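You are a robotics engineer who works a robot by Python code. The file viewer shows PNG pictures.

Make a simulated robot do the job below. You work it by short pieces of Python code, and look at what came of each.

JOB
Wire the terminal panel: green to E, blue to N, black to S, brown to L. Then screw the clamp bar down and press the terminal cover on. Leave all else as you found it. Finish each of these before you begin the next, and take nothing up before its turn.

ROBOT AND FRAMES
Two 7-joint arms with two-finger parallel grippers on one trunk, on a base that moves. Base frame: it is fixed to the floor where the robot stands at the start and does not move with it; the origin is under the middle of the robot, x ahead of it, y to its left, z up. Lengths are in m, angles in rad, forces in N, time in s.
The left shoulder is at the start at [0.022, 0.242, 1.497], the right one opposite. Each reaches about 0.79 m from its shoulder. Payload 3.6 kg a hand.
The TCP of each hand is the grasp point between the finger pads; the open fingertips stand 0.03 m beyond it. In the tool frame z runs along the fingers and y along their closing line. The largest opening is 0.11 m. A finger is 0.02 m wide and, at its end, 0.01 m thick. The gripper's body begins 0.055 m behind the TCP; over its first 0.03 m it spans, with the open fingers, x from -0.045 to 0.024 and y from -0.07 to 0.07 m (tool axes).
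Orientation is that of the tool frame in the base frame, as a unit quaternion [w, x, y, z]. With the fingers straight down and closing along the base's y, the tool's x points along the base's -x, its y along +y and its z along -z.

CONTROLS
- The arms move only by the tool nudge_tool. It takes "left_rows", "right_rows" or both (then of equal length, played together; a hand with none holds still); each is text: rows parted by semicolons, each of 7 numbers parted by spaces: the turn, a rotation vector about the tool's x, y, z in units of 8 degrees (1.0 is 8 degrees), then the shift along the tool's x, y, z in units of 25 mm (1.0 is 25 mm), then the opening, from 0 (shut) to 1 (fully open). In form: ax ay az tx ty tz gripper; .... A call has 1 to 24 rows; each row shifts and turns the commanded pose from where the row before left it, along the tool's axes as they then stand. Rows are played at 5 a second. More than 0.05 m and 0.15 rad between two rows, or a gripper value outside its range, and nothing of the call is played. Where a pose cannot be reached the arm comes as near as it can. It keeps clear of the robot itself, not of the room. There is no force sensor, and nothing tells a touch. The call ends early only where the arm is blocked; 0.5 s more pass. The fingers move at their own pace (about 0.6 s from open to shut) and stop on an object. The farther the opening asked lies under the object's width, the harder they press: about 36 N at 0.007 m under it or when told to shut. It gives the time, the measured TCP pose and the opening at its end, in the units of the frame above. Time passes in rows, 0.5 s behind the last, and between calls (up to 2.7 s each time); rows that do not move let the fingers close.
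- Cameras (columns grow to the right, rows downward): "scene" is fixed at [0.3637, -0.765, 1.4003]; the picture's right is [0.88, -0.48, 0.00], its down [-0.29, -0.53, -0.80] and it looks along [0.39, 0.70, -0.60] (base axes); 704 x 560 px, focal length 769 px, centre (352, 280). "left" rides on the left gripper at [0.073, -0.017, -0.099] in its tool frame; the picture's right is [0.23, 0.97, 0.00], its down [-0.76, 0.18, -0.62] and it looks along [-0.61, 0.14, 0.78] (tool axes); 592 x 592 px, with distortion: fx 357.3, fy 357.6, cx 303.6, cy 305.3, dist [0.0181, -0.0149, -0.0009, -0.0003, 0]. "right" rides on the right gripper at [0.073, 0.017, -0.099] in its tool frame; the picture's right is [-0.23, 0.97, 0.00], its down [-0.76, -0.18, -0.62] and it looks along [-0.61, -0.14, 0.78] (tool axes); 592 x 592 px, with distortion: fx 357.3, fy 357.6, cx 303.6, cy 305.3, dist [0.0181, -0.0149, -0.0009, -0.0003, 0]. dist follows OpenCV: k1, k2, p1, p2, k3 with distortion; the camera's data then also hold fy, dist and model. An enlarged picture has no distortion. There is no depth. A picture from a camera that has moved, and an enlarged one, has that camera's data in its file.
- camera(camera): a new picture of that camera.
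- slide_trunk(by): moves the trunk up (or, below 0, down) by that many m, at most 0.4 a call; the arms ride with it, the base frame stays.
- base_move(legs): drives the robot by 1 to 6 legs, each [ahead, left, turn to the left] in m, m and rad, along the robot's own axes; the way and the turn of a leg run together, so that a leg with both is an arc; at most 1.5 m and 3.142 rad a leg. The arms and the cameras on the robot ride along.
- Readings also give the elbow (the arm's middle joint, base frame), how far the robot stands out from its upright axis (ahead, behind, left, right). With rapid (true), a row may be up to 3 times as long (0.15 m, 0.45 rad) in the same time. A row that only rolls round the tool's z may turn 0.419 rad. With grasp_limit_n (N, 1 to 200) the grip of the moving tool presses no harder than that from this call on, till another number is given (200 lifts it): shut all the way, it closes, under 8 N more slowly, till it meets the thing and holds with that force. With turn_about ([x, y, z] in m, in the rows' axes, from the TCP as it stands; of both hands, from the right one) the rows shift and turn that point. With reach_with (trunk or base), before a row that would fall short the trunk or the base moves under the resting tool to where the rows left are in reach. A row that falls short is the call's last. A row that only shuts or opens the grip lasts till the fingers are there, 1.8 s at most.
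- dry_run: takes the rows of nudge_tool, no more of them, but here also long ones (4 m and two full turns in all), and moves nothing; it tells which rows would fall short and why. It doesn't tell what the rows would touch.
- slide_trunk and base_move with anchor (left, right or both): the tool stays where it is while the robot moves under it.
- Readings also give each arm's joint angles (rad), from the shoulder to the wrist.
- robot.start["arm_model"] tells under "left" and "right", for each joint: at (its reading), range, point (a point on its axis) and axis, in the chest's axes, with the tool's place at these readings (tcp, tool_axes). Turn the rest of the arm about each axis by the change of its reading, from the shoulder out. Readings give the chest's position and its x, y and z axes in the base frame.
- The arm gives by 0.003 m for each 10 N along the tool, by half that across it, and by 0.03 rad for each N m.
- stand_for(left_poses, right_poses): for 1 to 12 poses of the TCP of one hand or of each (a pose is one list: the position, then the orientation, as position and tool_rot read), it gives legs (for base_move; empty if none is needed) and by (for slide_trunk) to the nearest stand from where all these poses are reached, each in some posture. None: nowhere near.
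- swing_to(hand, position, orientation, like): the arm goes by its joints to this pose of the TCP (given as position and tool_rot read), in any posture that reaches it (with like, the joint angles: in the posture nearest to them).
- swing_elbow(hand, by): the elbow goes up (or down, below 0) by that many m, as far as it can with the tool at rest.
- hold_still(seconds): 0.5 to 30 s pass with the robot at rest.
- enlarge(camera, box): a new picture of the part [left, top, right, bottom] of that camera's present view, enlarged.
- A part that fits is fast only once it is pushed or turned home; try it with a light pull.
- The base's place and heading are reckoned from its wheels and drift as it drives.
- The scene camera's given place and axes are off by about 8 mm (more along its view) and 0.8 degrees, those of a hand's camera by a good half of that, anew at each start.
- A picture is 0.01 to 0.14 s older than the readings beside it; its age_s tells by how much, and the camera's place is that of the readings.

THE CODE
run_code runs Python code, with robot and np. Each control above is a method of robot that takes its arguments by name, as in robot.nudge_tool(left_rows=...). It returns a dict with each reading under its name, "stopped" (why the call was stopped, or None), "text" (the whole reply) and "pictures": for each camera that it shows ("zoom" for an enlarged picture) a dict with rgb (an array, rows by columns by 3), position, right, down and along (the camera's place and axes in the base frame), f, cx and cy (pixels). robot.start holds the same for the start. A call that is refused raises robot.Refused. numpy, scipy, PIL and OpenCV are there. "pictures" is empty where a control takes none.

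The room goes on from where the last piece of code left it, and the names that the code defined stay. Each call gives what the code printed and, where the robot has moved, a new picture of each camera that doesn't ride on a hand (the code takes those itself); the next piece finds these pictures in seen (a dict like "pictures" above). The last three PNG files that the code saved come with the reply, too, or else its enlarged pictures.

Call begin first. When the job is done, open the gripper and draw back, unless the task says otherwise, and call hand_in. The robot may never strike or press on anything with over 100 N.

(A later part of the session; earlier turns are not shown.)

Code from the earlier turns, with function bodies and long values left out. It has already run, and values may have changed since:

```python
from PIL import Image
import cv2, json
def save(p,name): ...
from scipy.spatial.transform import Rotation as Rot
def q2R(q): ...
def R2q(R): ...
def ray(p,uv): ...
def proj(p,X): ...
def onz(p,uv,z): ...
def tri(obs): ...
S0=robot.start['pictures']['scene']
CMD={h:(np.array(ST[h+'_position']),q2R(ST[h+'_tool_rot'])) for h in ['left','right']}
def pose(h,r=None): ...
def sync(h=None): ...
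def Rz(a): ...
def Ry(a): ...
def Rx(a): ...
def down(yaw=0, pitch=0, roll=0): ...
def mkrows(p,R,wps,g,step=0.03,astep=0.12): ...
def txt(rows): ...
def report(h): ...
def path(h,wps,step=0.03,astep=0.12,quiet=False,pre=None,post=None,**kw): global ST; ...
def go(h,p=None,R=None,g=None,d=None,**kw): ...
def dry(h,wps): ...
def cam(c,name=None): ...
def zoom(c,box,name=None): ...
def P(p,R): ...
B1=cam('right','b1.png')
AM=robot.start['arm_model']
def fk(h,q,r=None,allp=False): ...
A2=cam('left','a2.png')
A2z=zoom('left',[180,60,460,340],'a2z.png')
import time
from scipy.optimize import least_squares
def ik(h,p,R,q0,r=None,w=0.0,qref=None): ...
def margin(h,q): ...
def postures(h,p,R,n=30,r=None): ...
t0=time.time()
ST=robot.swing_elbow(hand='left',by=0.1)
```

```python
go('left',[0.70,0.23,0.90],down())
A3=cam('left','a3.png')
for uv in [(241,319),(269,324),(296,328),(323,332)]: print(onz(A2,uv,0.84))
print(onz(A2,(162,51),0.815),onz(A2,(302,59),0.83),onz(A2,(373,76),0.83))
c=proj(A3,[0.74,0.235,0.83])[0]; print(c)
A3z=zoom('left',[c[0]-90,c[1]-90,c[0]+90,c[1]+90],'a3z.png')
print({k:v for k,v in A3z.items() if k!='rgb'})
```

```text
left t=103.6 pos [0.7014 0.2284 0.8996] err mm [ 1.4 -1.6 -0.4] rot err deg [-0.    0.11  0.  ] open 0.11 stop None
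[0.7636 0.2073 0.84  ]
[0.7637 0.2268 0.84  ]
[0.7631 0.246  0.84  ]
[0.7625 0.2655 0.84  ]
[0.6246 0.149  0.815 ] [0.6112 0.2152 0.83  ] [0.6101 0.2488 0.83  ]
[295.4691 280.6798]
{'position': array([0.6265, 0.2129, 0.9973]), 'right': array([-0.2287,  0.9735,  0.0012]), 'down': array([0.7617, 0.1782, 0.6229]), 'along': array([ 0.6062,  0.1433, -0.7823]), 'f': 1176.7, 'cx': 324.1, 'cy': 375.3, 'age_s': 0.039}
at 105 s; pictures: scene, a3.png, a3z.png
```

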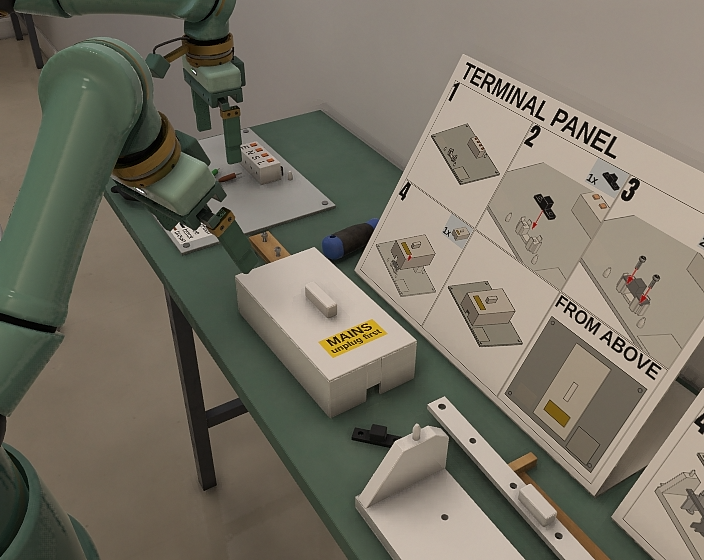

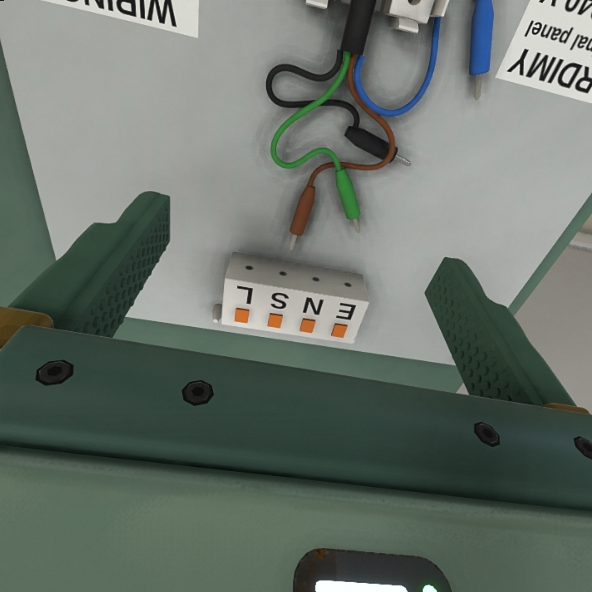

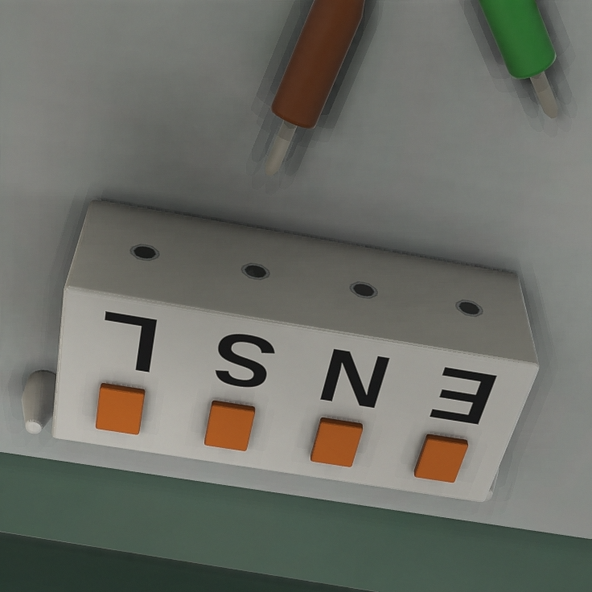

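```python
hA2=[(141,463),(201,473),(259,483),(317,492)]; hA3=[(145,252),(255,271),(363,290),(468,308)]
bA2=[(128,547),(187,556),(245,565),(302,574)]; bA3=[(120,409),(230,426),(337,443),(441,459)]
for a,b in zip(hA2+bA2,hA3+bA3): print(tri([(A2z,a),(A3z,b)]))
def lookpose(h,target,R,dist,off=(0,0)):
    # TCP position so that the camera's axis (shifted by off, in tangents) meets target at dist
    s=-1 if h=='left' else 1
    c=np.array([0.073,0.017*s,-0.099]); al=np.array([-0.61,-0.14*s,0.78]); ri=np.array([-0.23*s,0.97,0]); dn=np.array([-0.76,-0.18*s,-0.62])
    d=al+off[0]*ri+off[1]*dn; d/=np.linalg.norm(d)
    return np.array(target)-R@(c+d*dist)
def zat(c,X,half,name=None,ref=None):
    ref=ref or cam(c)
    u=proj(ref,X)[0]; H,W=ref['rgb'].shape[:2]
    hy=half*H/W
    u0=np.clip(u[0],half,W-half); v0=np.clip(u[1],hy,H-hy)
    return zoom(c,[u0-half,v0-hy,u0+half,v0+hy],name)
VL=[]
T=np.array([0.745,0.236,0.835])
for yaw,pitch,roll,dist,off in [(0,0,0,0.2,(0,-0.1)),(-40,0,0,0.21,(0,-0.1)),(-55,15,0,0.21,(0,-0.2)),(0,30,0,0.22,(0,-0.3)),(35,15,0,0.21,(0,-0.1)),(30,0,0,0.25,(0.1,-0.4)),(0,15,15,0.24,(-0.2,-0.3)),(0,15,-20,0.24,(0.2,-0.3)),(0,0,0,0.3,(0,-0.1))]:
    R=down(yaw,pitch,roll); p=lookpose('left',T,R,dist,off)
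    tips=[p+R@np.array([0,s*0.065,0.03]) for s in (-1,1)]
    print(yaw,pitch,roll,p,min(t[2] for t in tips).round(3))
```

```text
(array([0.7383, 0.2074, 0.8283]), array([0.0008, 0.0008]))
(array([0.7317, 0.2258, 0.8373]), array([0.0006, 0.0006]))
(array([0.7285, 0.2431, 0.8414]), array([0.0005, 0.0005]))
(array([0.7326, 0.2628, 0.8345]), array([0.0003, 0.0003]))
(array([0.7493, 0.2084, 0.8565]), array([0.0007, 0.0007]))
(array([0.7228, 0.2234, 0.8861]), array([0.0004, 0.0004]))
(array([0.7374, 0.241 , 0.8691]), array([0.0002, 0.0002]))
(array([0.7466, 0.2605, 0.8582]), array([0.0001, 0.0001]))
0 0 0 [0.7117 0.2287 0.9036] 0.874
-40 0 0 [0.7099 0.2543 0.912 ] 0.882
-55 15 0 [0.7165 0.2689 0.9138] 0.885
0 30 0 [0.686  0.2348 0.922 ] 0.896
35 15 0 [0.703  0.1962 0.8994] 0.87
30 0 0 [0.762  0.2213 0.9742] 0.944
0 15 15 [0.6895 0.2451 0.9505] 0.906
0 15 -20 [0.7089 0.2333 0.9581] 0.909
0 0 0 [0.6585 0.2166 0.9875] 0.957
at 105 s; pictures: none, as the robot has not moved
```

```python
VL=[]
for yaw,pitch,roll,dist,off in [(0,0,0,0.215,(0,-0.1)),(-40,0,0,0.22,(0,-0.1)),(-55,15,0,0.22,(0,-0.2)),(0,30,0,0.22,(0,-0.3)),(35,15,0,0.23,(0,-0.1)),(30,0,0,0.25,(0.1,-0.4)),(0,15,15,0.24,(-0.2,-0.3)),(0,15,-20,0.24,(0.2,-0.3)),(0,0,0,0.3,(0,-0.1))]:
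    R=down(yaw,pitch,roll); p=lookpose('left',T,R,dist,off)
    go('left',p,R); ST=robot.hold_still(seconds=0.5)
    f=cam('left'); z=zat('left',T+[0,0,0.005],0.055/dist*357,ref=f)
    VL.append(dict(full=f,zoom=z,pose=pose('left'),cmd=CMD['left'],st=ST))
def mosaic(ims,n,name,scale=1):
    ims=[i['rgb'] if isinstance(i,dict) else i for i in ims]
    H=max(i.shape[0] for i in ims);W=max(i.shape[1] for i in ims)
    M=np.zeros((H*((len(ims)+n-1)//n),W*n,3),np.uint8)
    for k,i in enumerate(ims): M[(k//n)*H:(k//n)*H+i.shape[0],(k%n)*W:(k%n)*W+i.shape[1]]=i
    if scale!=1: M=cv2.resize(M,None,fx=scale,fy=scale,interpolation=cv2.INTER_AREA)
    Image.fromarray(M).save(name)
mosaic([v['zoom'] for v in VL],3,'m.png',0.8)
```

```text
left t=109.2 pos [0.7047 0.2256 0.9158] err mm [ 1.  -1.3 -0.4] rot err deg [0. 0. 0.] open 0.11 stop None
left t=113.2 pos [0.7039 0.2572 0.9194] err mm [-1.2  0.4 -1. ] rot err deg [-0.14  0.29 -0.13] open 0.11 stop None
left t=117.0 pos [0.7116 0.2738 0.922 ] err mm [-0.3  0.   0.8] rot err deg [-0.19  0.08  0.09] open 0.11 stop None
left t=121.8 pos [0.6865 0.2355 0.923 ] err mm [0.5 0.7 1. ] rot err deg [-0.31  0.2   0.27] open 0.11 stop None
left t=126.1 pos [0.6938 0.1868 0.914 ] err mm [1.4 1.  1.2] rot err deg [-0.08  0.16 -0.03] open 0.11 stop None
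left t=129.9 pos [0.7599 0.2217 0.9749] err mm [-2.1  0.4  0.7] rot err deg [-0.31  0.27  0.02] open 0.11 stop None
left t=134.1 pos [0.6899 0.2435 0.9502] err mm [ 0.4 -1.6 -0.3] rot err deg [-0.18  0.14  0.11] open 0.11 stop None
left t=138.2 pos [0.7082 0.2345 0.9574] err mm [-0.7  1.2 -0.7] rot err deg [-0.33  0.41 -0.04] open 0.11 stop None
left t=141.8 pos [0.6581 0.2171 0.9872] err mm [-0.4  0.5 -0.3] rot err deg [-0.34  0.11  0.11] open 0.11 stop None
at 144 s; pictures: scene, m.png
```

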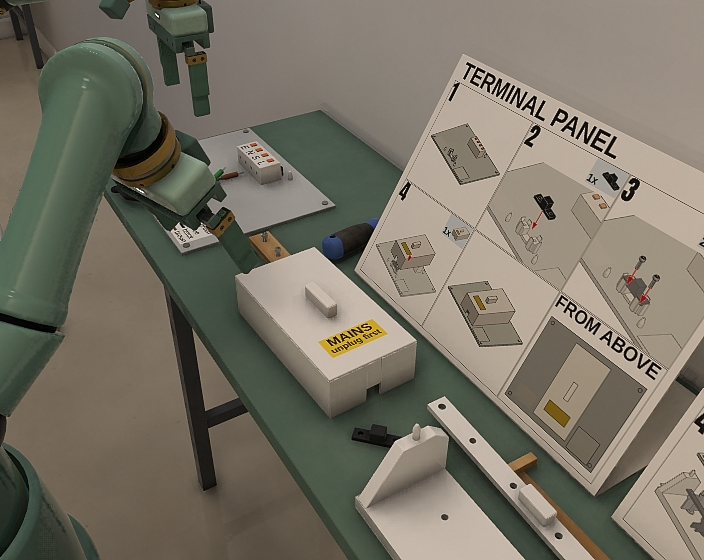

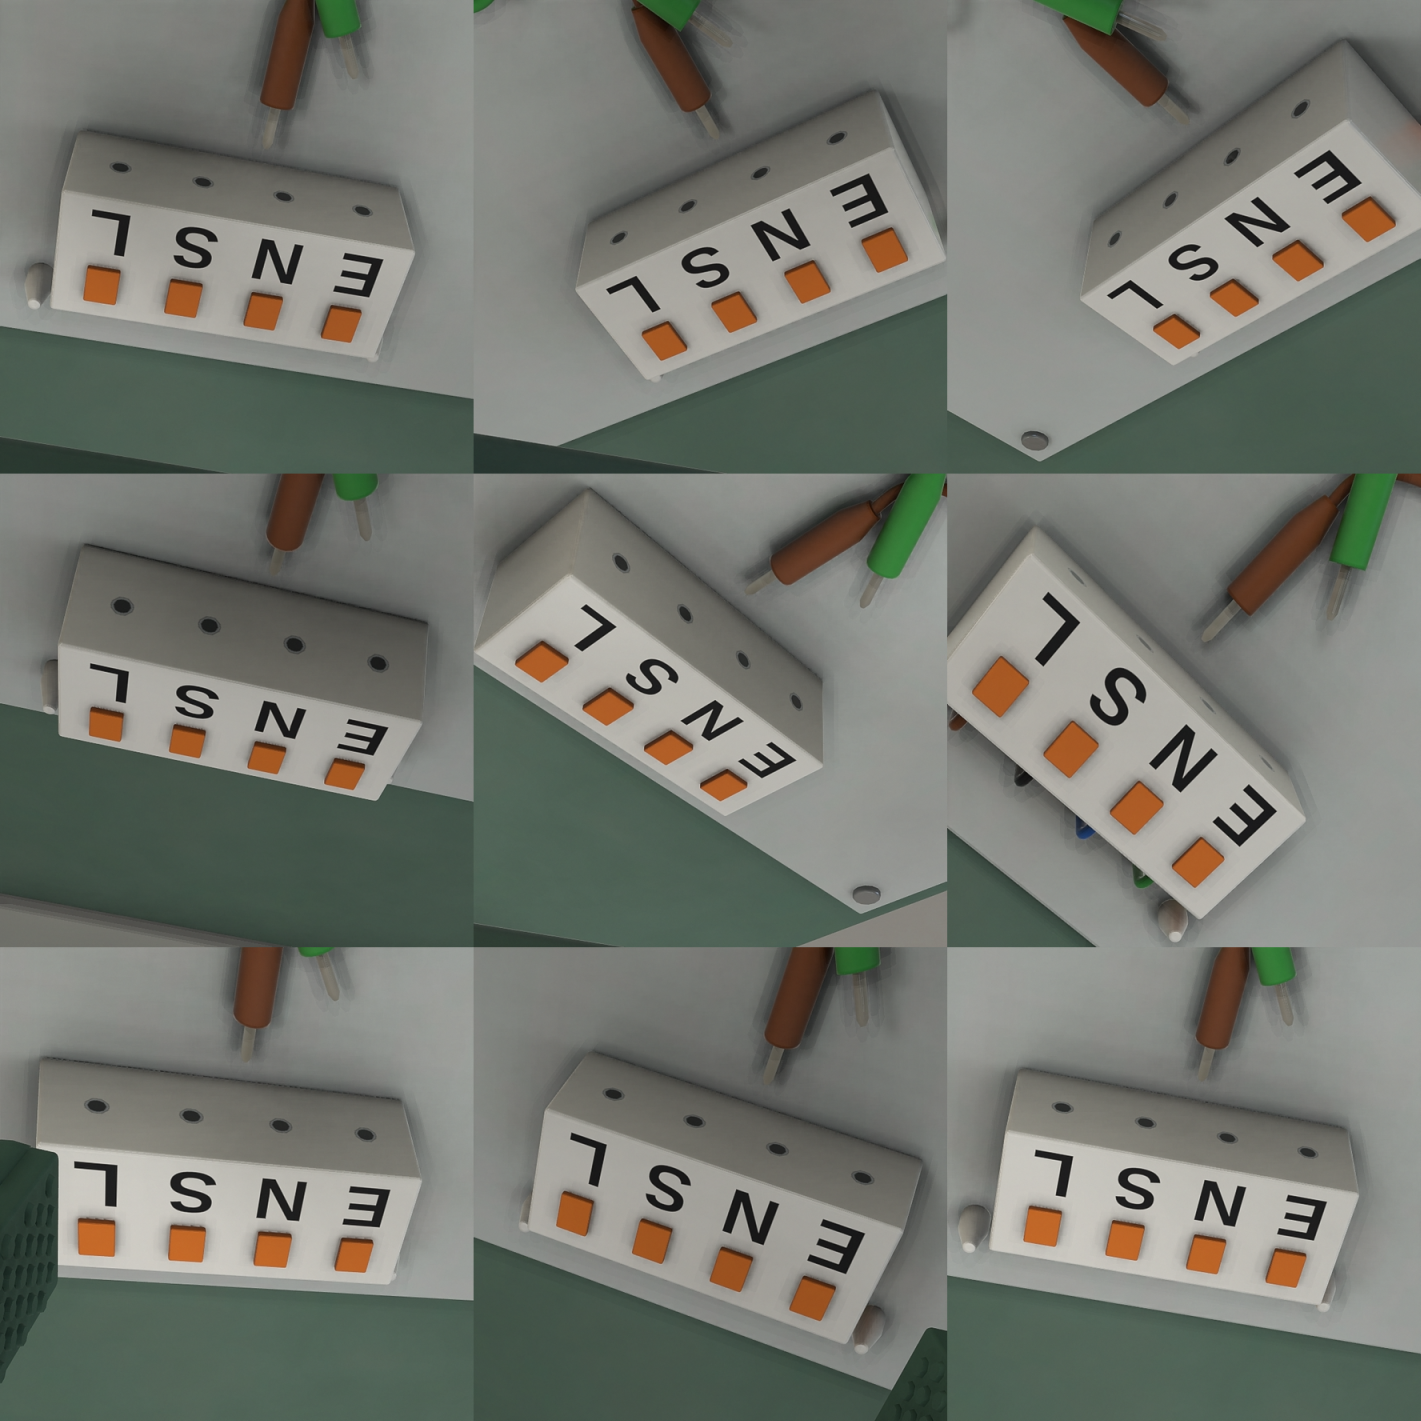

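```python
from scipy import ndimage as ndi
def darkc(p,uv,r=14):
    g=p['rgb'].astype(float).mean(2); u,v=int(round(uv[0])),int(round(uv[1]))
    w=g[max(v-r,0):v+r+1,max(u-r,0):u+r+1]; lo=w.min(); bg=np.median(w)
    m=w<lo+0.4*(bg-lo); lab,n=ndi.label(m); k=lab[np.unravel_index(w.argmin(),w.shape)]
    yy,xx=np.nonzero(lab==k); return np.array([xx.mean()+max(u-r,0),yy.mean()+max(v-r,0)])
def orangec(p,uv,r=45):
    im=p['rgb'].astype(float); u,v=int(round(uv[0])),int(round(uv[1]))
    w=im[max(v-r,0):v+r+1,max(u-r,0):u+r+1]; ref=np.median(im[v-3:v+4,u-3:u+4].reshape(-1,3),0)
    m=(w[...,0]>0.86*ref[0])&((w[...,0]-w[...,2])>0.7*(ref[0]-ref[2])); lab,n=ndi.label(m); k=lab[v-max(v-r,0),u-max(u-r,0)]
    yy,xx=np.nonzero(ndi.binary_fill_holes(lab==k)); return np.array([xx.mean()+max(u-r,0),yy.mean()+max(v-r,0)])
HH=[[(121,167),(203,182),(283,197),(363,210)],[(619,237),(687,206),(760,173),(837,138)],[(1115,238),(1170,199),(1232,156),(1300,108)],
[(122,606),(209,625),(294,645),(378,663)],[(621,563),(685,613),(743,659),(796,702)],None,
[(97,1105),(191,1116),(280,1126),(366,1134)],[(613,1094),(694,1121),(777,1149),(862,1177)],[(1063,1107),(1145,1123),(1227,1138),(1307,1152)]]
BB=[[(101,286),(183,300),(263,313),(341,325)],[(664,342),(733,314),(807,284),(884,252)],[(1176,333),(1234,299),(1298,262),(1368,220)],
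[(106,726),(187,743),(266,760),(345,776)],[(542,664),(608,709),(668,749),(723,786)],[(1000,687),(1071,750),(1137,808),(1198,862)],
[(96,1239),(187,1246),(273,1251),(354,1257)],[(574,1215),(652,1243),(731,1271),(812,1300)],[(1043,1227),(1125,1241),(1206,1255),(1286,1269)]]
OBS=[]
for k,v in enumerate(VL):
    o=np.array([(k%3)*592,(k//3)*592])
    if HH[k]:
        for j,uv in enumerate(HH[k]): OBS.append((k,j,darkc(v['zoom'],np.array(uv)/0.8-o)))
    for j,uv in enumerate(BB[k]): OBS.append((k,4+j,orangec(v['zoom'],np.array(uv)/0.8-o)))
def camR(p): 
    M=np.array([p['right'],p['down'],p['along']]).T; U,_,Vt=np.linalg.svd(M); return U@Vt
def corr(p,x):
    R=camR(p); q=dict(p); q['position']=np.array(p['position'])+R@x[:3]; R2=R@Rot.from_rotvec(x[3:6]).as_matrix()
    q['right'],q['down'],q['along']=R2.T; return q
def bundle(views,obs,X0,sig_t=0.0004,sig_r=0.0015,fixX=None):
    nv=len(views); nX=len(X0)
    def f(x):
        X=x[6:6+3*nX].reshape(-1,3); D=x[6+3*nX:].reshape(-1,6)
        cs=[corr(views[k],x[:6]+D[k]) for k in range(nv)]
        r=[(proj(cs[k],X[j])[0]-uv)/0.7 for k,j,uv in obs]
        ex=[] if fixX is None else ((X-X0)/fixX).ravel()
        return np.r_[np.concatenate(r),(D[:,:3]/sig_t).ravel(),(D[:,3:]/sig_r).ravel(),x[:3]/0.004,x[3:6]/0.008,ex]
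    s=least_squares(f,np.r_[np.zeros(6),np.ravel(X0),np.zeros(6*nv)],x_scale=1e-3)
    x=s.x; print('rms px',np.sqrt(np.mean(s.fun[:2*len(obs)]**2))*0.7)
    C=np.linalg.inv(s.jac.T@s.jac); sd=np.sqrt(np.diag(C))
    print('mount',x[:3]*1000,np.degrees(x[3:6]),'sd',sd[:3]*1000,np.degrees(sd[3:6]),'X sd',sd[6:9]*1000)
    D=x[6+3*nX:].reshape(-1,6); print('per view mm/deg\n',np.c_[D[:,:3]*1000,np.degrees(D[:,3:])].round(2))
    return x[:6],x[6:6+3*nX].reshape(-1,3)
X0=np.array([tri([(VL[k]['zoom'],uv) for k,j,uv in OBS if j==jj])[0] for jj in range(8)]); print(X0)
ML,XB=bundle([v['zoom'] for v in VL],OBS,X0); print(XB)
```

```text
[[0.7477 0.2066 0.8165]
 [0.7471 0.2268 0.8165]
 [0.7466 0.2471 0.8166]
 [0.746  0.2674 0.8167]
 [0.7717 0.2071 0.8327]
 [0.7712 0.2274 0.8328]
 [0.7706 0.2476 0.8329]
 [0.77   0.2678 0.833 ]]
rms px 0.0996186496309367
mount [-2.9494  1.8325 -0.5379] [-0.2187  0.1833 -0.0246] sd [0.8852 0.8732 1.1112] [0.1408 0.199  0.2362] X sd [0.4261 0.5025 1.0288]
per view mm/deg
 [[-0.43 -0.26  0.01  0.05 -0.08 -0.01]
 [-0.25  0.02  0.05  0.   -0.05  0.03]
 [ 0.33 -0.3   0.17  0.06  0.06  0.01]
 [ 0.06 -0.03  0.08  0.01  0.01  0.  ]
 [ 0.06  0.41  0.09 -0.08  0.    0.01]
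 [ 0.13 -0.05 -0.02  0.01  0.02  0.01]
 [-0.08  0.15 -0.02 -0.03 -0.01 -0.03]
 [ 0.12 -0.15 -0.14  0.03  0.03 -0.02]
 [ 0.04  0.24 -0.22 -0.06  0.02 -0.01]]
[[0.7481 0.205  0.8206]
 [0.7476 0.2251 0.8206]
 [0.7471 0.2452 0.8206]
 [0.7465 0.2653 0.8206]
 [0.7726 0.2056 0.8363]
 [0.772  0.2257 0.8364]
 [0.7715 0.2458 0.8364]
 [0.771  0.2659 0.8364]]
at 144 s; pictures: none, as the robot has not moved
```

```python
MOUNT={'left':ML,'right':np.zeros(6),'scene':np.zeros(6)}
VZ=[corr(v['zoom'],ML) for v in VL]
def mo(k,uv): return (VZ[k],np.array(uv)/0.8-np.array([(k%3)*592,(k//3)*592]))
print('topL',tri([mo(0,(63,190)),mo(3,(59,645)),mo(4,(571,575)),mo(2,(1081,298))]))
print('topE',tri([mo(0,(414,250)),mo(3,(421,720)),mo(4,(823,763)),mo(2,(1349,121))]))
print('botL',tri([mo(0,(82,130)),mo(3,(85,545)),mo(4,(588,489)),mo(2,(1096,222))]))
print('botE',tri([mo(0,(398,187)),mo(3,(428,623)),mo(4,(822,678)),mo(2,(1346,39))]))
def cam(c,name=None):
    p=corr(robot.camera(camera=c)['pictures'][c],MOUNT[c])
    if name: save(p,name)
    return p
def zoom(c,box,name=None):
    p=corr(robot.enlarge(camera=c,box=[int(round(b)) for b in box])['pictures']['zoom'],MOUNT[c])
    if name: save(p,name)
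    return p
VS=[]
T2=np.array([0.61,0.232,0.82])
for yaw,pitch,roll,dist,off in [(0,-15,0,0.21,(0,-0.4)),(-50,10,0,0.21,(0,-0.2)),(40,10,0,0.21,(0,-0.2)),(0,15,0,0.21,(0,-0.2))]:
    R=down(yaw,pitch,roll); p=lookpose('left',T2,R,dist,off)
    go('left',p,R); ST=robot.hold_still(seconds=0.5)
    f=cam('left'); z=zat('left',T2,0.055/dist*357,ref=f)
    VS.append(dict(full=f,zoom=z,pose=pose('left')))
mosaic([v['zoom'] for v in VS],2,'m.png')
```

```text
topL (array([0.7489, 0.1934, 0.8344]), array([0.0008, 0.0002, 0.0008, 0.0004]))
topE (array([0.7468, 0.2767, 0.8337]), array([0.001 , 0.0001, 0.001 , 0.0009]))
botL (array([0.7493, 0.1936, 0.8051]), array([0.0011, 0.0002, 0.0008, 0.0009]))
botE (array([0.7472, 0.2771, 0.8042]), array([0.0011, 0.0003, 0.0013, 0.0008]))
left t=148.5 pos [0.6481 0.2357 0.9174] err mm [-1.  -0.   2.4] rot err deg [-0.65  0.29  0.32] open 0.11 stop None
left t=153.3 pos [0.5817 0.2576 0.9029] err mm [-1.6  0.7  0.6] rot err deg [-0.07  0.16 -0.01] open 0.11 stop None
left t=159.1 pos [0.5839 0.2052 0.9022] err mm [-1.2 -0.1 -0.1] rot err deg [-0.24  0.02  0.13] open 0.11 stop None
left t=163.1 pos [0.5643 0.2263 0.9008] err mm [-2.4 -1.3  2. ] rot err deg [-0.13 -0.06  0.1 ] open 0.11 stop None
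at 166 s; pictures: scene, m.png
```

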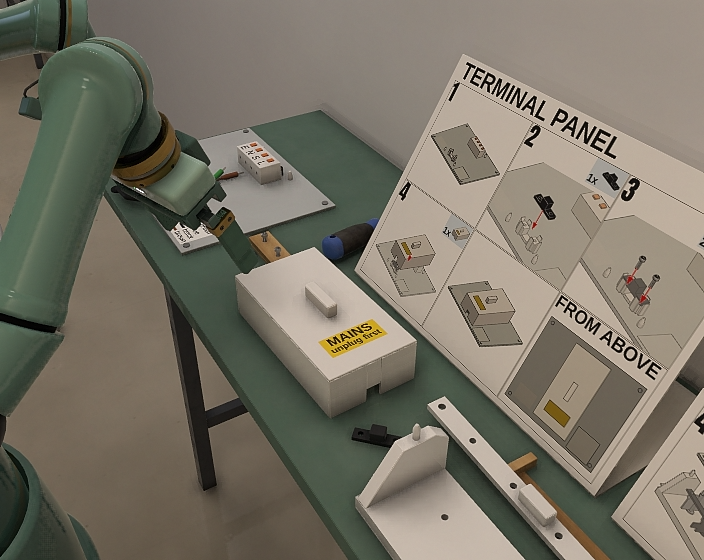

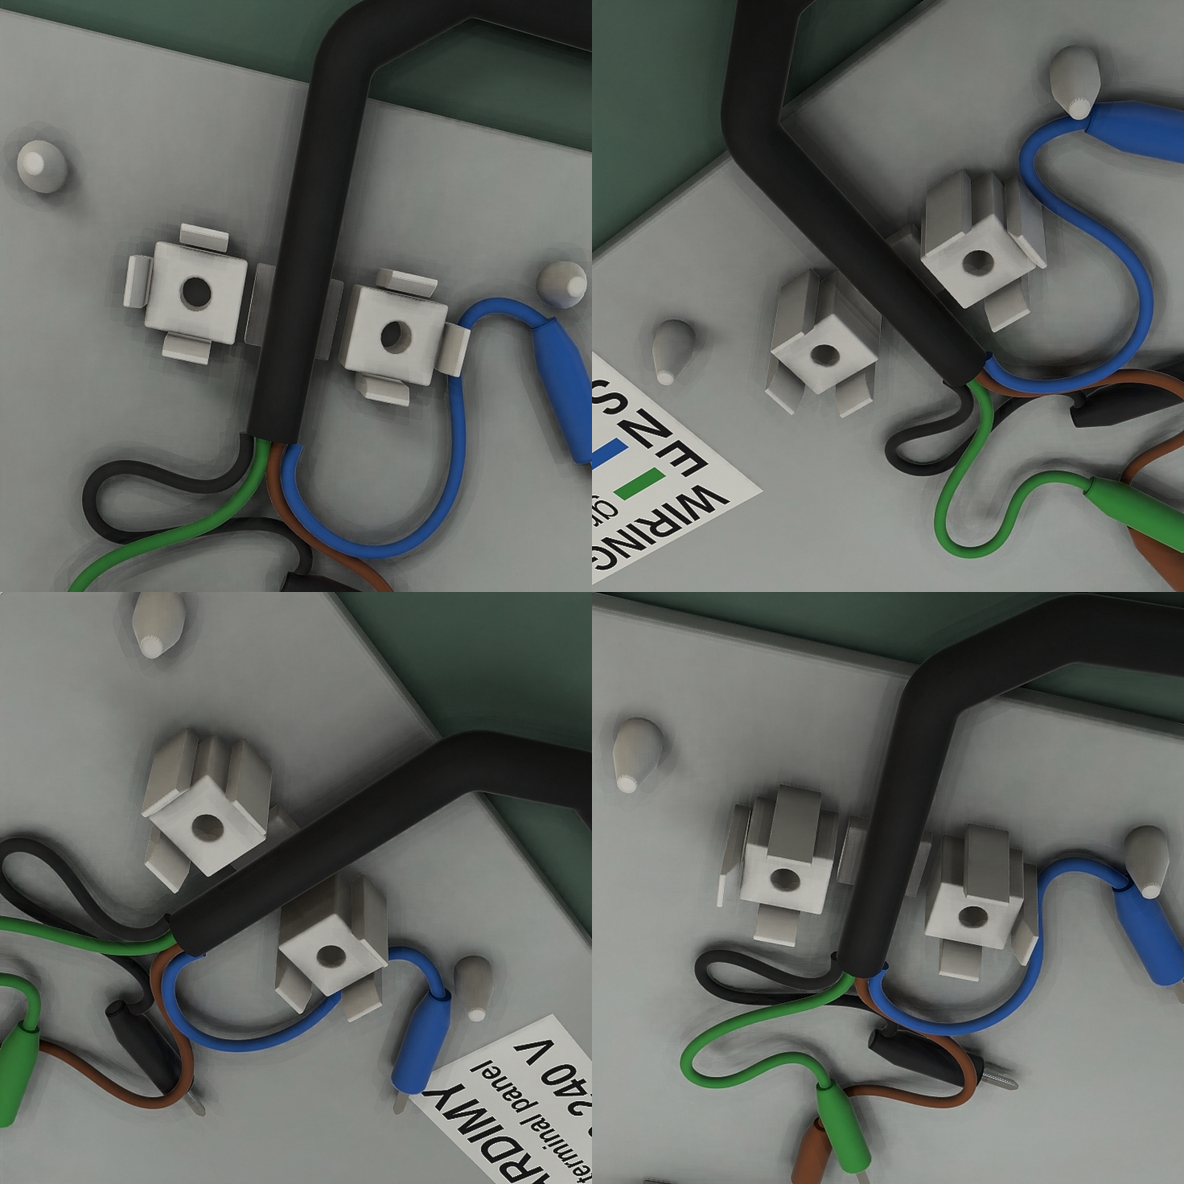

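```python
def ms(k,uv): return (VS[k]['zoom'],np.array(uv,float)-np.array([(k%2)*592,(k//2)*592]))
for nm,pts in dict(postR=[(197,292),(824,355),(208,828),(785,879)],postL=[(396,337),(978,263),(330,956),(973,916)],pegR=[(34,163),(666,379),(151,651),(626,786)],pegL=[(575,287),(1078,110),(476,1016),(1152,893)],
   cableEnd=[(272,440),(977,372),(180,938),(860,975)]).items():
    print(nm,tri([ms(k,p) for k,p in enumerate(pts)]))
print('wiring corner',tri([ms(1,(763,491)),(corr(A2,ML),(207,102))]), onz(*ms(1,(763,491)),0.8045))
go('left',[0.70,0.235,0.89],down())
f=cam('left','a.png'); z=zat('left',[0.68,0.24,0.81],110,'b.png',ref=f)
```

```text
postR (array([0.6141, 0.2139, 0.82  ]), array([0.0015, 0.0004, 0.0011, 0.0005]))
postL (array([0.6135, 0.2497, 0.8198]), array([0.0014, 0.0004, 0.001 , 0.0005]))
pegR (array([0.6008, 0.1842, 0.8203]), array([0.0014, 0.0003, 0.001 , 0.0006]))
pegL (array([0.5983, 0.2787, 0.8204]), array([0.0008, 0.0003, 0.0008, 0.0003]))
cableEnd (array([0.6373, 0.2328, 0.8162]), array([0.0019, 0.001 , 0.0017, 0.0009]))
wiring corner (array([0.6462, 0.168 , 0.8074]), array([0.0002, 0.0002])) [0.6485 0.1658 0.8045]
left t=170.5 pos [0.6984 0.2361 0.888 ] err mm [-1.6  1.1 -2. ] rot err deg [-0.34  0.23  0.34] open 0.11 stop None
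at 172 s; pictures: scene, a.png, b.png
```

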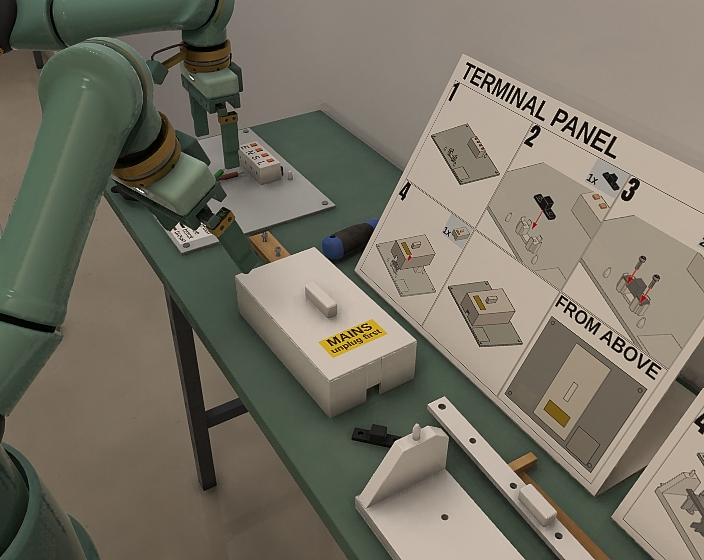

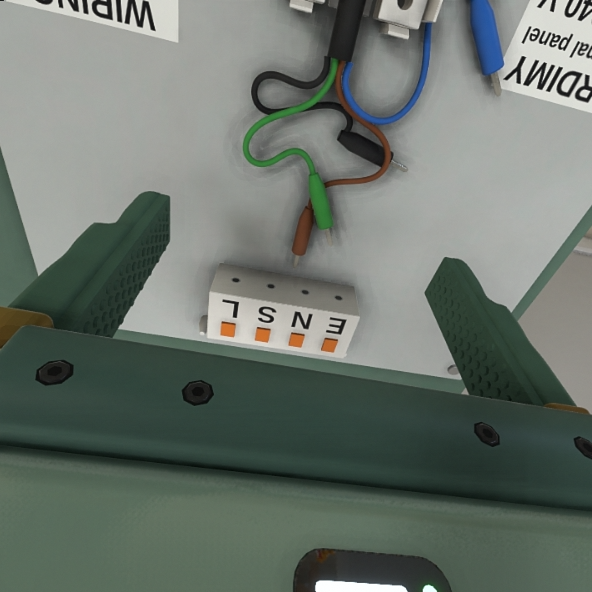

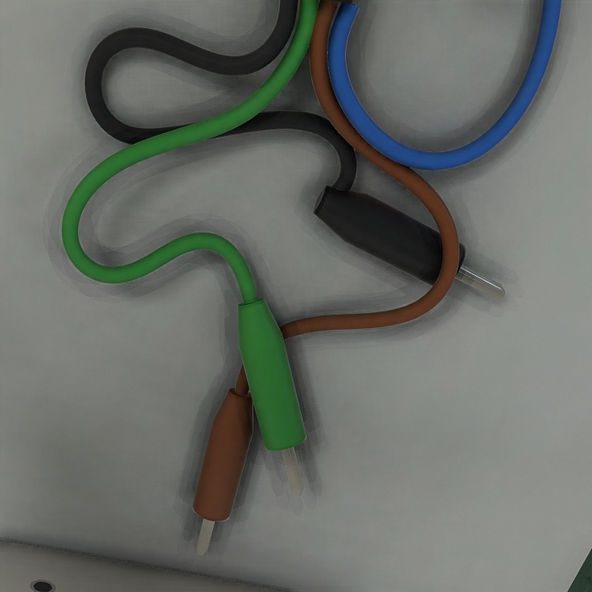

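```python
ST=robot.hold_still(seconds=1); report('left')
for d in [(0,0,0),(0,0,0),(0.001,0,0),(0.001,0,0),(0,0.001,0),(0,0.001,0),(0,0,0.001),(0,0,0.001),(-0.002,-0.002,-0.002),(0,0,0),(0,0,0.02),(0,0,-0.02),(0,0,0)]:
    go('left',d=d); print('   ',d,ST['chest position'])
```

```text
left t=176.5 pos [0.6988 0.2362 0.8883] err mm [-1.2  1.2 -1.7] rot err deg [-0.23  0.11  0.34] open 0.11 stop None
left t=177.2 pos [0.6988 0.2362 0.8883] err mm [-1.2  1.2 -1.7] rot err deg [-0.23  0.11  0.34] open 0.11 stop None
    (0, 0, 0) [0.2028, 0.05, 1.2545]
left t=177.9 pos [0.6988 0.2362 0.8883] err mm [-1.2  1.2 -1.7] rot err deg [-0.23  0.11  0.34] open 0.11 stop None
    (0, 0, 0) [0.2028, 0.05, 1.2545]
left t=178.8 pos [0.6996 0.2342 0.8889] err mm [-1.4 -0.8 -1.1] rot err deg [-0.23  0.11  0.34] open 0.11 stop None
    (0.001, 0, 0) [0.2028, 0.05, 1.2545]
left t=179.7 pos [0.702  0.2347 0.8892] err mm [ 0.  -0.3 -0.8] rot err deg [-0.23  0.11  0.34] open 0.11 stop None
    (0.001, 0, 0) [0.2028, 0.05, 1.2545]
left t=180.6 pos [0.7021 0.2362 0.8885] err mm [ 0.1  0.2 -1.5] rot err deg [-0.23  0.11  0.34] open 0.11 stop None
    (0, 0.001, 0) [0.2028, 0.0501, 1.2545]
left t=181.5 pos [0.7021 0.2356 0.8899] err mm [ 0.1 -1.4 -0.1] rot err deg [-0.23  0.11  0.34] open 0.11 stop None
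    (0, 0.001, 0) [0.2027, 0.0501, 1.2545]
left t=182.6 pos [0.7011 0.2364 0.8903] err mm [-0.9 -0.6 -0.7] rot err deg [-0.23  0.11  0.34] open 0.11 stop None
    (0, 0, 0.001) [0.2028, 0.05, 1.2545]
left t=183.6 pos [0.7014 0.2361 0.8915] err mm [-0.6 -0.9 -0.5] rot err deg [-0.23  0.11  0.34] open 0.11 stop None
    (0, 0, 0.001) [0.2027, 0.0501, 1.2545]
left t=184.4 pos [0.6998 0.2354 0.8885] err mm [-0.2  0.4 -1.5] rot err deg [-0.23  0.11  0.34] open 0.11 stop None
    (-0.002, -0.002, -0.002) [0.2027, 0.0501, 1.2545]
left t=185.0 pos [0.6998 0.2352 0.8885] err mm [-0.2  0.2 -1.5] rot err deg [-0.23  0.11  0.34] open 0.11 stop None
    (0, 0, 0) [0.2028, 0.05, 1.2545]
left t=186.0 pos [0.7006 0.2357 0.9098] err mm [ 0.6  0.7 -0.2] rot err deg [-0.23  0.11  0.34] open 0.11 stop None
    (0, 0, 0.02) [0.2027, 0.05, 1.2545]
left t=187.0 pos [0.7    0.236  0.8888] err mm [ 0.   1.  -1.2] rot err deg [-0.23  0.11  0.34] open 0.11 stop None
    (0, 0, -0.02) [0.2028, 0.05, 1.2545]
left t=187.6 pos [0.6999 0.2361 0.889 ] err mm [-0.1  1.1 -1. ] rot err deg [-0.23  0.11  0.34] open 0.11 stop None
    (0, 0, 0) [0.2027, 0.0501, 1.2545]
at 188 s; pictures: scene
```

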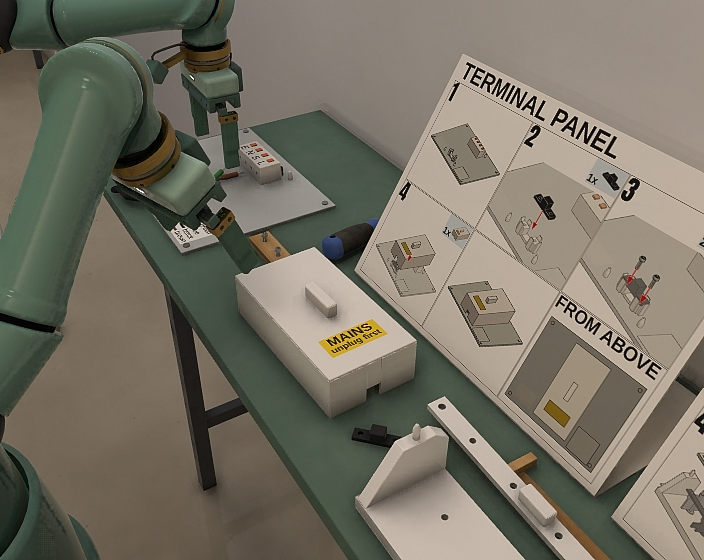

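```python
def blockfeat(p,XB_=None,show=False):
    X=XB if XB_ is None else XB_
    uv=proj(p,X); im=p['rgb'].astype(float); H,W=im.shape[:2]
    sc=p['f']/np.linalg.norm(X[1]-p['position'])/1000 # px per mm
    m=(im[...,0]-im[...,2]>70)&(im[...,0]>125)&(im[...,0]>1.35*im[...,1])
    lab,n=ndi.label(m); cs=[np.array(ndi.center_of_mass(lab==k+1))[::-1] for k in range(n) if (lab==k+1).sum()>8*sc*sc]
    out={}
    for j in range(4,8):
        if not cs: break
        c=min(cs,key=lambda c:np.linalg.norm(c-uv[j]))
        if np.linalg.norm(c-uv[j])<7*sc and 6*sc<c[0]<W-6*sc and 6*sc<c[1]<H-6*sc: out[j]=orangec(p,c,int(9*sc))
    sh=np.median([out[j]-uv[j] for j in out],0) if out else np.zeros(2)
    for j in range(4):
        g=uv[j]+sh
        if 4*sc<g[0]<W-4*sc and 4*sc<g[1]<H-4*sc:
            c=darkc(p,g,int(3*sc))
            if np.linalg.norm(c-g)<1.0*sc: out[j]=c
    return out
def fixcam(p,feat,X=None,rot=False,verbose=False,sig_t=0.002,sig_r=0.004):
    X=XB if X is None else X
    js=list(feat); U=np.array([feat[j] for j in js])
    def f(x):
        xx=np.r_[x,np.zeros(6-len(x))]
        return np.r_[(proj(corr(p,xx),X[js])-U).ravel()/0.5,x[:3]/sig_t,x[3:]/sig_r]
    s=least_squares(f,np.zeros(6 if rot else 3),x_scale=1e-3,loss='soft_l1',f_scale=3)
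    q=corr(p,np.r_[s.x,np.zeros(6-len(s.x))])
    if verbose: print('fix',len(js),'pts, shift mm',((q['position']-p['position'])*1000).round(2),'rms px %.2f'%(np.sqrt(np.mean(s.fun[:2*len(js)]**2))*0.5))
    return q
for d in [(0,0,0),(0.001,0,0),(0.001,0,0),(0,0.001,0),(0,0.001,0),(0,0,0.001),(0,0,0.001),(-0.002,-0.002,-0.002),(0,0.0003,0),(0,0.0003,0),(0,-0.0003,0),(0,-0.0003,0),(0,0,0.02),(0,0,-0.02)]:
    go('left',d=d,quiet=True); 
    z=zat('left',T+[0.01,0,0],95); q=fixcam(z,blockfeat(z))
    print(d,'true-cmd',((q['position']-CMD['left'][0])*1000).round(2),'cam-read',((z['position']-pose('left')[0])*1000).round(2),'fk-cmd',((fk('left',ST['left_joint angles'])[0]-CMD['left'][0])*1000).round(2))
save(z,'b.png')
```

```text
(0, 0, 0) true-cmd [-72.04 -18.71  98.81] cam-read [-72.04 -20.81  99.37] fk-cmd [-1.5   1.12 -0.01]
(0.001, 0, 0) true-cmd [-71.91 -19.29  99.19] cam-read [-70.44 -19.01  99.77] fk-cmd [-1.7   0.27  0.07]
(0.001, 0, 0) true-cmd [-72.54 -19.3   99.74] cam-read [-70.44 -19.21  99.77] fk-cmd [-2.01  0.7   0.59]
(0, 0.001, 0) true-cmd [-72.73 -18.59  99.2 ] cam-read [-72.55 -19.9   99.98] fk-cmd [-2.36  0.8  -0.05]
(0, 0.001, 0) true-cmd [-72.02 -18.52  99.44] cam-read [-71.64 -18.8   98.67] fk-cmd [-2.05  0.9   0.12]
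(0, 0, 0.001) true-cmd [-71.66 -18.48  99.99] cam-read [-71.64 -18.41 101.37] fk-cmd [-1.25  0.85  0.98]
(0, 0, 0.001) true-cmd [-72.57 -18.89  99.92] cam-read [-71.55 -20.71 100.67] fk-cmd [-1.74  0.28  1.26]
(-0.002, -0.002, -0.002) true-cmd [-72.5  -18.95 100.39] cam-read [-70.75 -19.31 100.27] fk-cmd [-1.73  0.88  1.82]
(0, 0.0003, 0) true-cmd [-72.78 -18.88 100.08] cam-read [-71.34 -19.01  99.37] fk-cmd [-2.28  0.86  1.39]
(0, 0.0003, 0) true-cmd [-72.18 -18.12  99.41] cam-read [-70.45 -19.21 100.07] fk-cmd [-1.85  1.03 -0.05]
(0, -0.0003, 0) true-cmd [-73.24 -18.9   99.75] cam-read [-71.24 -19.31  99.27] fk-cmd [-2.94  0.36  0.92]
(0, -0.0003, 0) true-cmd [-72.69 -18.23 100.48] cam-read [-71.94 -18.51  99.77] fk-cmd [-2.36  1.35  1.39]
(0, 0, 0.02) true-cmd [-72.35 -19.38  99.21] cam-read [-71.44 -19.01 100.07] fk-cmd [-1.99  0.24  0.46]
(0, 0, -0.02) true-cmd [-70.37 -18.91 100.31] cam-read [-70.75 -19.31  98.67] fk-cmd [-0.49  0.09  2.04]
at 224 s; pictures: scene, b.png
```

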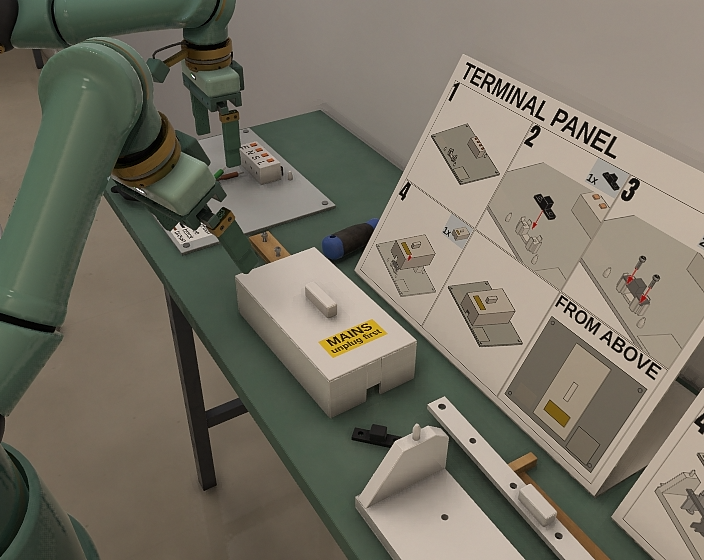

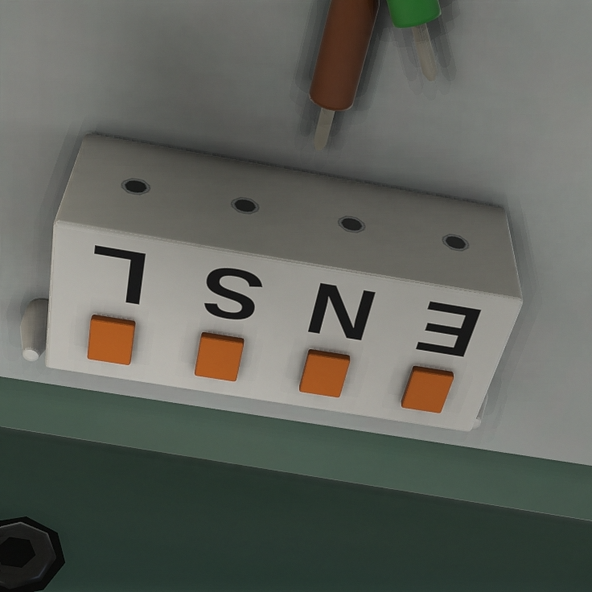

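```python
print(tri([(S0,(241,271)),(B1,(390,171))]), tri([(S0,(416,343)),(B1,(252,313))]), tri([(S0,(329,381)),(B1,(214,241))]),tri([(S0,(315,247)),(B1,(412,273))]))
TO=np.array([0.72,0.235,0.825])
for yaw,pitch,dist in [(75,35,0.33),(70,35,0.3),(80,40,0.3)]:
    R=down(yaw,pitch); p=lookpose('right',TO,R,dist,(0,-0.15)); print(p,p+R@[0.073,0.017,-0.099])
    dry('right',[(p,R)])
    print(ik('right',p,R,ST['right_joint angles']))
```

```text
(array([ 0.5874, -0.0776,  0.8697]), array([0.0101, 0.0101])) (array([ 0.7193, -0.2653,  0.8584]), array([0.0028, 0.0028])) (array([ 0.6109, -0.2732,  0.8596]), array([0.0017, 0.0017])) (array([ 0.7021, -0.061 ,  0.8628]), array([0.0018, 0.0018]))
[0.6543 0.0666 0.9264] [ 0.6077 -0.0416  0.9656]
right hand would fall short: row 1 (row 1: the arm would meet the robot's body; short by 0.01 m and 0.052 rad; another posture of the arm reaches the last pose; with reach_with the robot looks for a place from which the rows are in reach)
(array([ 0.4618, -0.3616, -0.1102,  1.5779,  2.6665,  2.1131,  1.3782]), np.float64(4.432458690592178e-08), np.float64(1.2685398138892483e-07))
[0.6522 0.0971 0.9136] [ 0.5964 -0.0066  0.9529]
right hand would fall short: row 1 (row 1: the arm would meet the robot's body; short by 0.031 m and 0.105 rad; another posture of the arm reaches the last pose; with reach_with the robot looks for a place from which the rows are in reach)
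(array([ 0.4414, -0.3318, -0.2428,  1.5386,  2.7786,  1.9161,  1.6596]), np.float64(2.6054896259785896e-08), np.float64(7.287927015679531e-08))
[0.6759 0.0804 0.9   ] [ 0.6384 -0.0344  0.9289]
right hand would fall short: row 1 (row 1: the arm would meet the robot's body; short by 0.072 m and 0.314 rad; another posture of the arm reaches the last pose; with reach_with the robot looks for a place from which the rows are in reach)
(array([ 0.5291, -0.3749, -0.017 ,  1.3619,  2.8382,  1.9399,  1.3025]), np.float64(1.9851538894778612e-07), np.float64(5.263645393579032e-07))
at 229 s; pictures: scene
```

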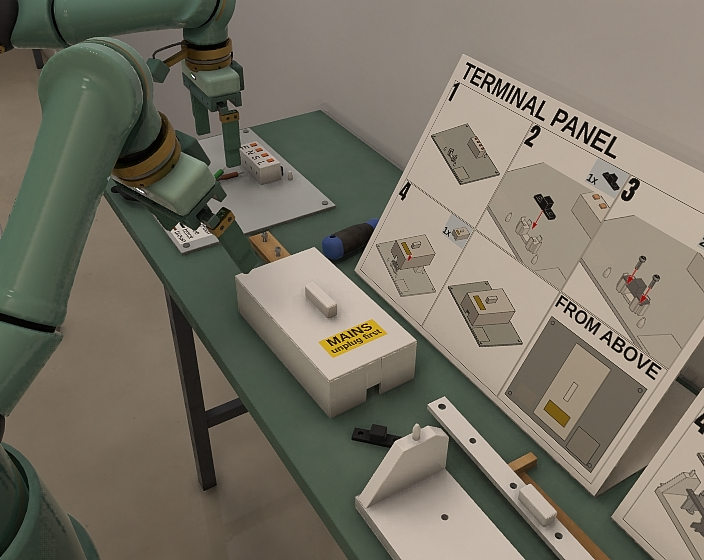

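```python
Robs=down(75,35); pobs=lookpose('right',TO,Robs,0.33,(0,-0.15))
o=postures('right',pobs,Robs,50)
print(ST['right_joint angles'])
print('grasp bar');o2=postures('right',[0.63,-0.33,0.84],down(-60),30)
```

```text
[ 1.55  0.36 -1.97  1.58  1.66 -0.61  0.07] margin 0.60 elbow [ 0.52  -0.278  1.207]
[ 0.7   0.17 -0.74  1.58  1.34 -1.64 -0.01] margin 0.58 elbow [ 0.417 -0.226  1.01 ]
[ 0.66  0.12 -0.66  1.58  1.31 -1.71 -0.03] margin 0.52 elbow [ 0.408 -0.211  1.001]
[ 0.63  0.08 -0.61  1.58  1.29 -1.76 -0.05] margin 0.48 elbow [ 0.402 -0.201  0.996]
[ 0.94  0.35 -1.12  1.58 -2.44  1.32  2.46] margin 0.42 elbow [ 0.457 -0.273  1.062]
[ 1.1   0.4  -1.34  1.58 -2.26  1.13  2.6 ] margin 0.40 elbow [ 0.478 -0.287  1.099]
[ 0.5  -0.19 -0.28  1.58  1.11 -2.02 -0.19] margin 0.21 elbow [ 0.367 -0.123  0.984]
[ 1.4   0.41 -1.76  1.58 -1.96  0.79  2.82] margin 0.18 elbow [ 0.508 -0.288  1.17 ]
[ 1.4   0.4  -1.76  1.58 -1.96  0.78  2.82] margin 0.18 elbow [ 0.509 -0.288  1.171]
[ 1.85  0.15 -2.43  1.58 -1.06  0.17  2.74] margin 0.13 elbow [ 0.532 -0.22   1.287]
[ 1.85  0.15 -2.43  1.58  2.17 -0.17 -0.32] margin 0.13 elbow [ 0.532 -0.22   1.287]
[ 1.51  0.38 -1.91  1.58 -1.84  0.66  2.88] margin 0.12 elbow [ 0.517 -0.281  1.197]
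[ 0.71  0.18 -0.76  1.58 -2.77  1.63  2.16] margin 0.09 elbow [ 0.419 -0.229  1.012]
[ 0.71  0.18 -0.75  1.58 -2.78  1.63  2.16] margin 0.08 elbow [ 0.419 -0.228  1.012]
[0.218, 0.264, -0.323, 2.374, 2.436, 2.527, 2.328]
grasp bar
[ 0.66  0.86 -0.77  1.47  1.53 -1.75  1.97] margin 1.03 elbow [ 0.357 -0.414  1.079]
[ 0.68  0.87 -0.8   1.47  1.54 -1.73  1.97] margin 1.03 elbow [ 0.359 -0.416  1.083]
[ 1.24  0.99 -1.68  1.47 -2.13  1.28 -1.91] margin 0.73 elbow [ 0.399 -0.436  1.169]
[ 0.98  0.98 -1.3   1.47 -2.34  1.46 -2.02] margin 0.52 elbow [ 0.381 -0.434  1.135]
[ 0.44  0.21  0.2   1.47  1.01 -2.35  1.7 ] margin 0.51 elbow [ 0.353 -0.263  0.977]
[ 0.91  0.96 -1.18  1.47 -2.41  1.52 -2.06] margin 0.46 elbow [ 0.376 -0.432  1.123]
[ 1.53  0.93 -2.12  1.47  1.83 -1.05  1.9 ] margin 0.44 elbow [ 0.424 -0.427  1.209]
[ 0.69 -0.23  0.82  1.47  1.82  2.15  2.68] margin 0.17 elbow [ 0.411 -0.142  1.008]
[ 1.69 -0.17  2.42  1.47  1.19  0.86  2.76] margin 0.14 elbow [ 0.533 -0.156  1.241]
[ 1.7   0.83 -2.44  1.47  1.95 -0.86  1.83] margin 0.13 elbow [ 0.447 -0.41   1.239]
[ 1.53 -0.31  2.13  1.47 -1.18 -1.13  0.13] margin 0.09 elbow [ 0.522 -0.119  1.197]
[ 1.75 -0.11  2.53  1.47  1.1   0.75  2.82] margin 0.04 elbow [ 0.535 -0.174  1.255]
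[ 0.43  0.36  0.03  1.47  2.64  2.29 -3.  ] margin 0.01 elbow [ 0.345 -0.301  0.986]
[ 1.76 -0.09  2.56  1.47 -1.7  -0.72  0.07] margin 0.01 elbow [ 0.535 -0.18   1.259]
at 229 s; pictures: none, as the robot has not moved
```

```python
go('right',[0.55,-0.18,1.05],down(40,35))
q,e,a=ik('right',np.array([0.55,-0.15,1.05]),down(60,35),[0.94,0.45,-1.12,1.8,1.45,-1.5,0.3],w=0.01); print(q,e,a)
ST=robot.swing_to(hand='right',position=[0.55,-0.15,1.05],orientation=[float(x) for x in R2q(down(60,35))],like=[float(x) for x in q]); print(ST['text'])
sync('right')
```

```text
right t=233.0 pos [ 0.5494 -0.1811  1.0498] err mm [-0.6 -1.1 -0.2] rot err deg [ 0.32 -0.06 -0.06] open 0.1102 stop None
[ 0.8949  1.2264 -0.8957  2.368   1.7152 -1.2765  0.3518] 5.6802760273351515e-06 2.129512577398449e-05
time_s: 238.2
left_position: [0.7017, 0.2347, 0.8902]
left_tool_rot: [-0.001, -0.003, 1.0, -0.002]
left_opening: 0.11
left_joint angles: [0.878, 0.344, -0.761, 1.314, 1.489, -2.159, 1.34]
left_elbow: [0.4509, 0.38, 1.0541]
right_position: [0.55, -0.149, 1.0489]
right_tool_rot: [0.259, -0.478, 0.826, 0.15]
right_opening: 0.1102
right_joint angles: [0.89, 1.223, -0.895, 2.368, 1.712, -1.279, 0.353]
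right_elbow: [0.3289, -0.4776, 1.1748]
trunk travel left (down, up): [-0.367, 0.396]
robot x, y, heading: [0.1734, 0.0507, -0.001]
stands out: [0.585, 0.319, 0.406, 0.599]
chest position: [0.204, 0.0497, 1.2548]
chest axes: [[0.9956, 0.0004, -0.0941], [-0.0004, 1.0, 0.0001], [0.0941, 0.0, 0.9956]]
at 239 s; pictures: scene
```

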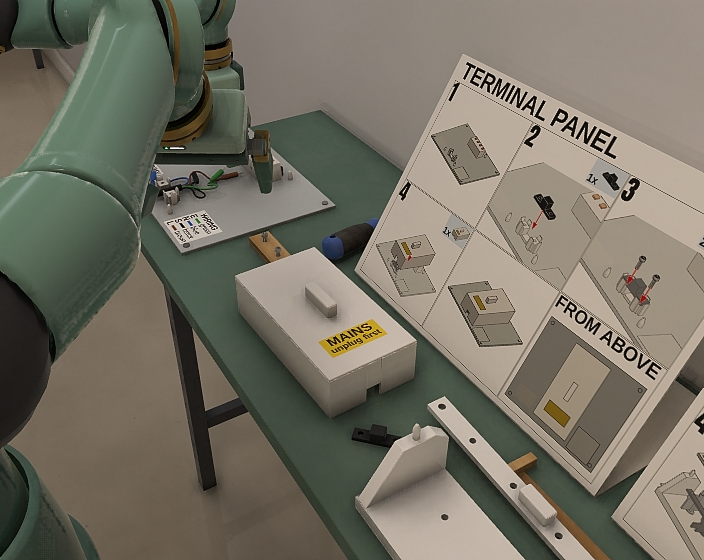

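```python
go('left',[0.62,0.45,0.98],down())
CMD['right']=(np.array([0.55,-0.15,1.05]),down(60,35))
VR=[]
plan=[(65,35,0,0.33,(0,-0.15)),(60,20,0,0.25,(0,-0.2)),(35,20,0,0.23,(0,-0.2)),(30,35,0,0.25,(0,-0.3)),(5,20,0,0.23,(0,-0.2)),(20,5,0,0.22,(0,-0.1)),(20,15,15,0.26,(-0.2,-0.3)),(40,15,-15,0.26,(0.2,-0.3)),(45,10,0,0.3,(0,-0.1))]
wp=[]
for yaw,pitch,roll,dist,off in plan:
    R=down(yaw,pitch,roll); p=lookpose('right',T,R,dist,off); wp.append((p,R))
    print(p,min((p+R@np.array([0,s*0.065,0.03]))[2] for s in (-1,1)).round(3))
dry('right',wp)
```

```text
left t=244.2 pos [0.6161 0.4494 0.979 ] err mm [-3.9 -0.6 -1. ] rot err deg [-0.34  0.    0.34] open 0.11 stop None
[0.651  0.0816 0.9364] 0.912
[0.6981 0.1718 0.937 ] 0.909
[0.6884 0.2043 0.9234] 0.895
[0.6641 0.1935 0.933 ] 0.908
[0.6802 0.2368 0.9234] 0.895
[0.6935 0.2276 0.9163] 0.886
[0.696  0.2333 0.9741] 0.93
[0.697  0.1874 0.9659] 0.922
[0.6523 0.1708 0.9701] 0.941
right hand would fall short: row 5, 6, 7 (row 5: joint 2 at its end (1 is at the shoulder); short by 0.01 m and 0.087 rad; another posture of the arm reaches the last pose; with reach_with the robot looks for a place from which the rows are in reach)
at 245 s; pictures: scene
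```

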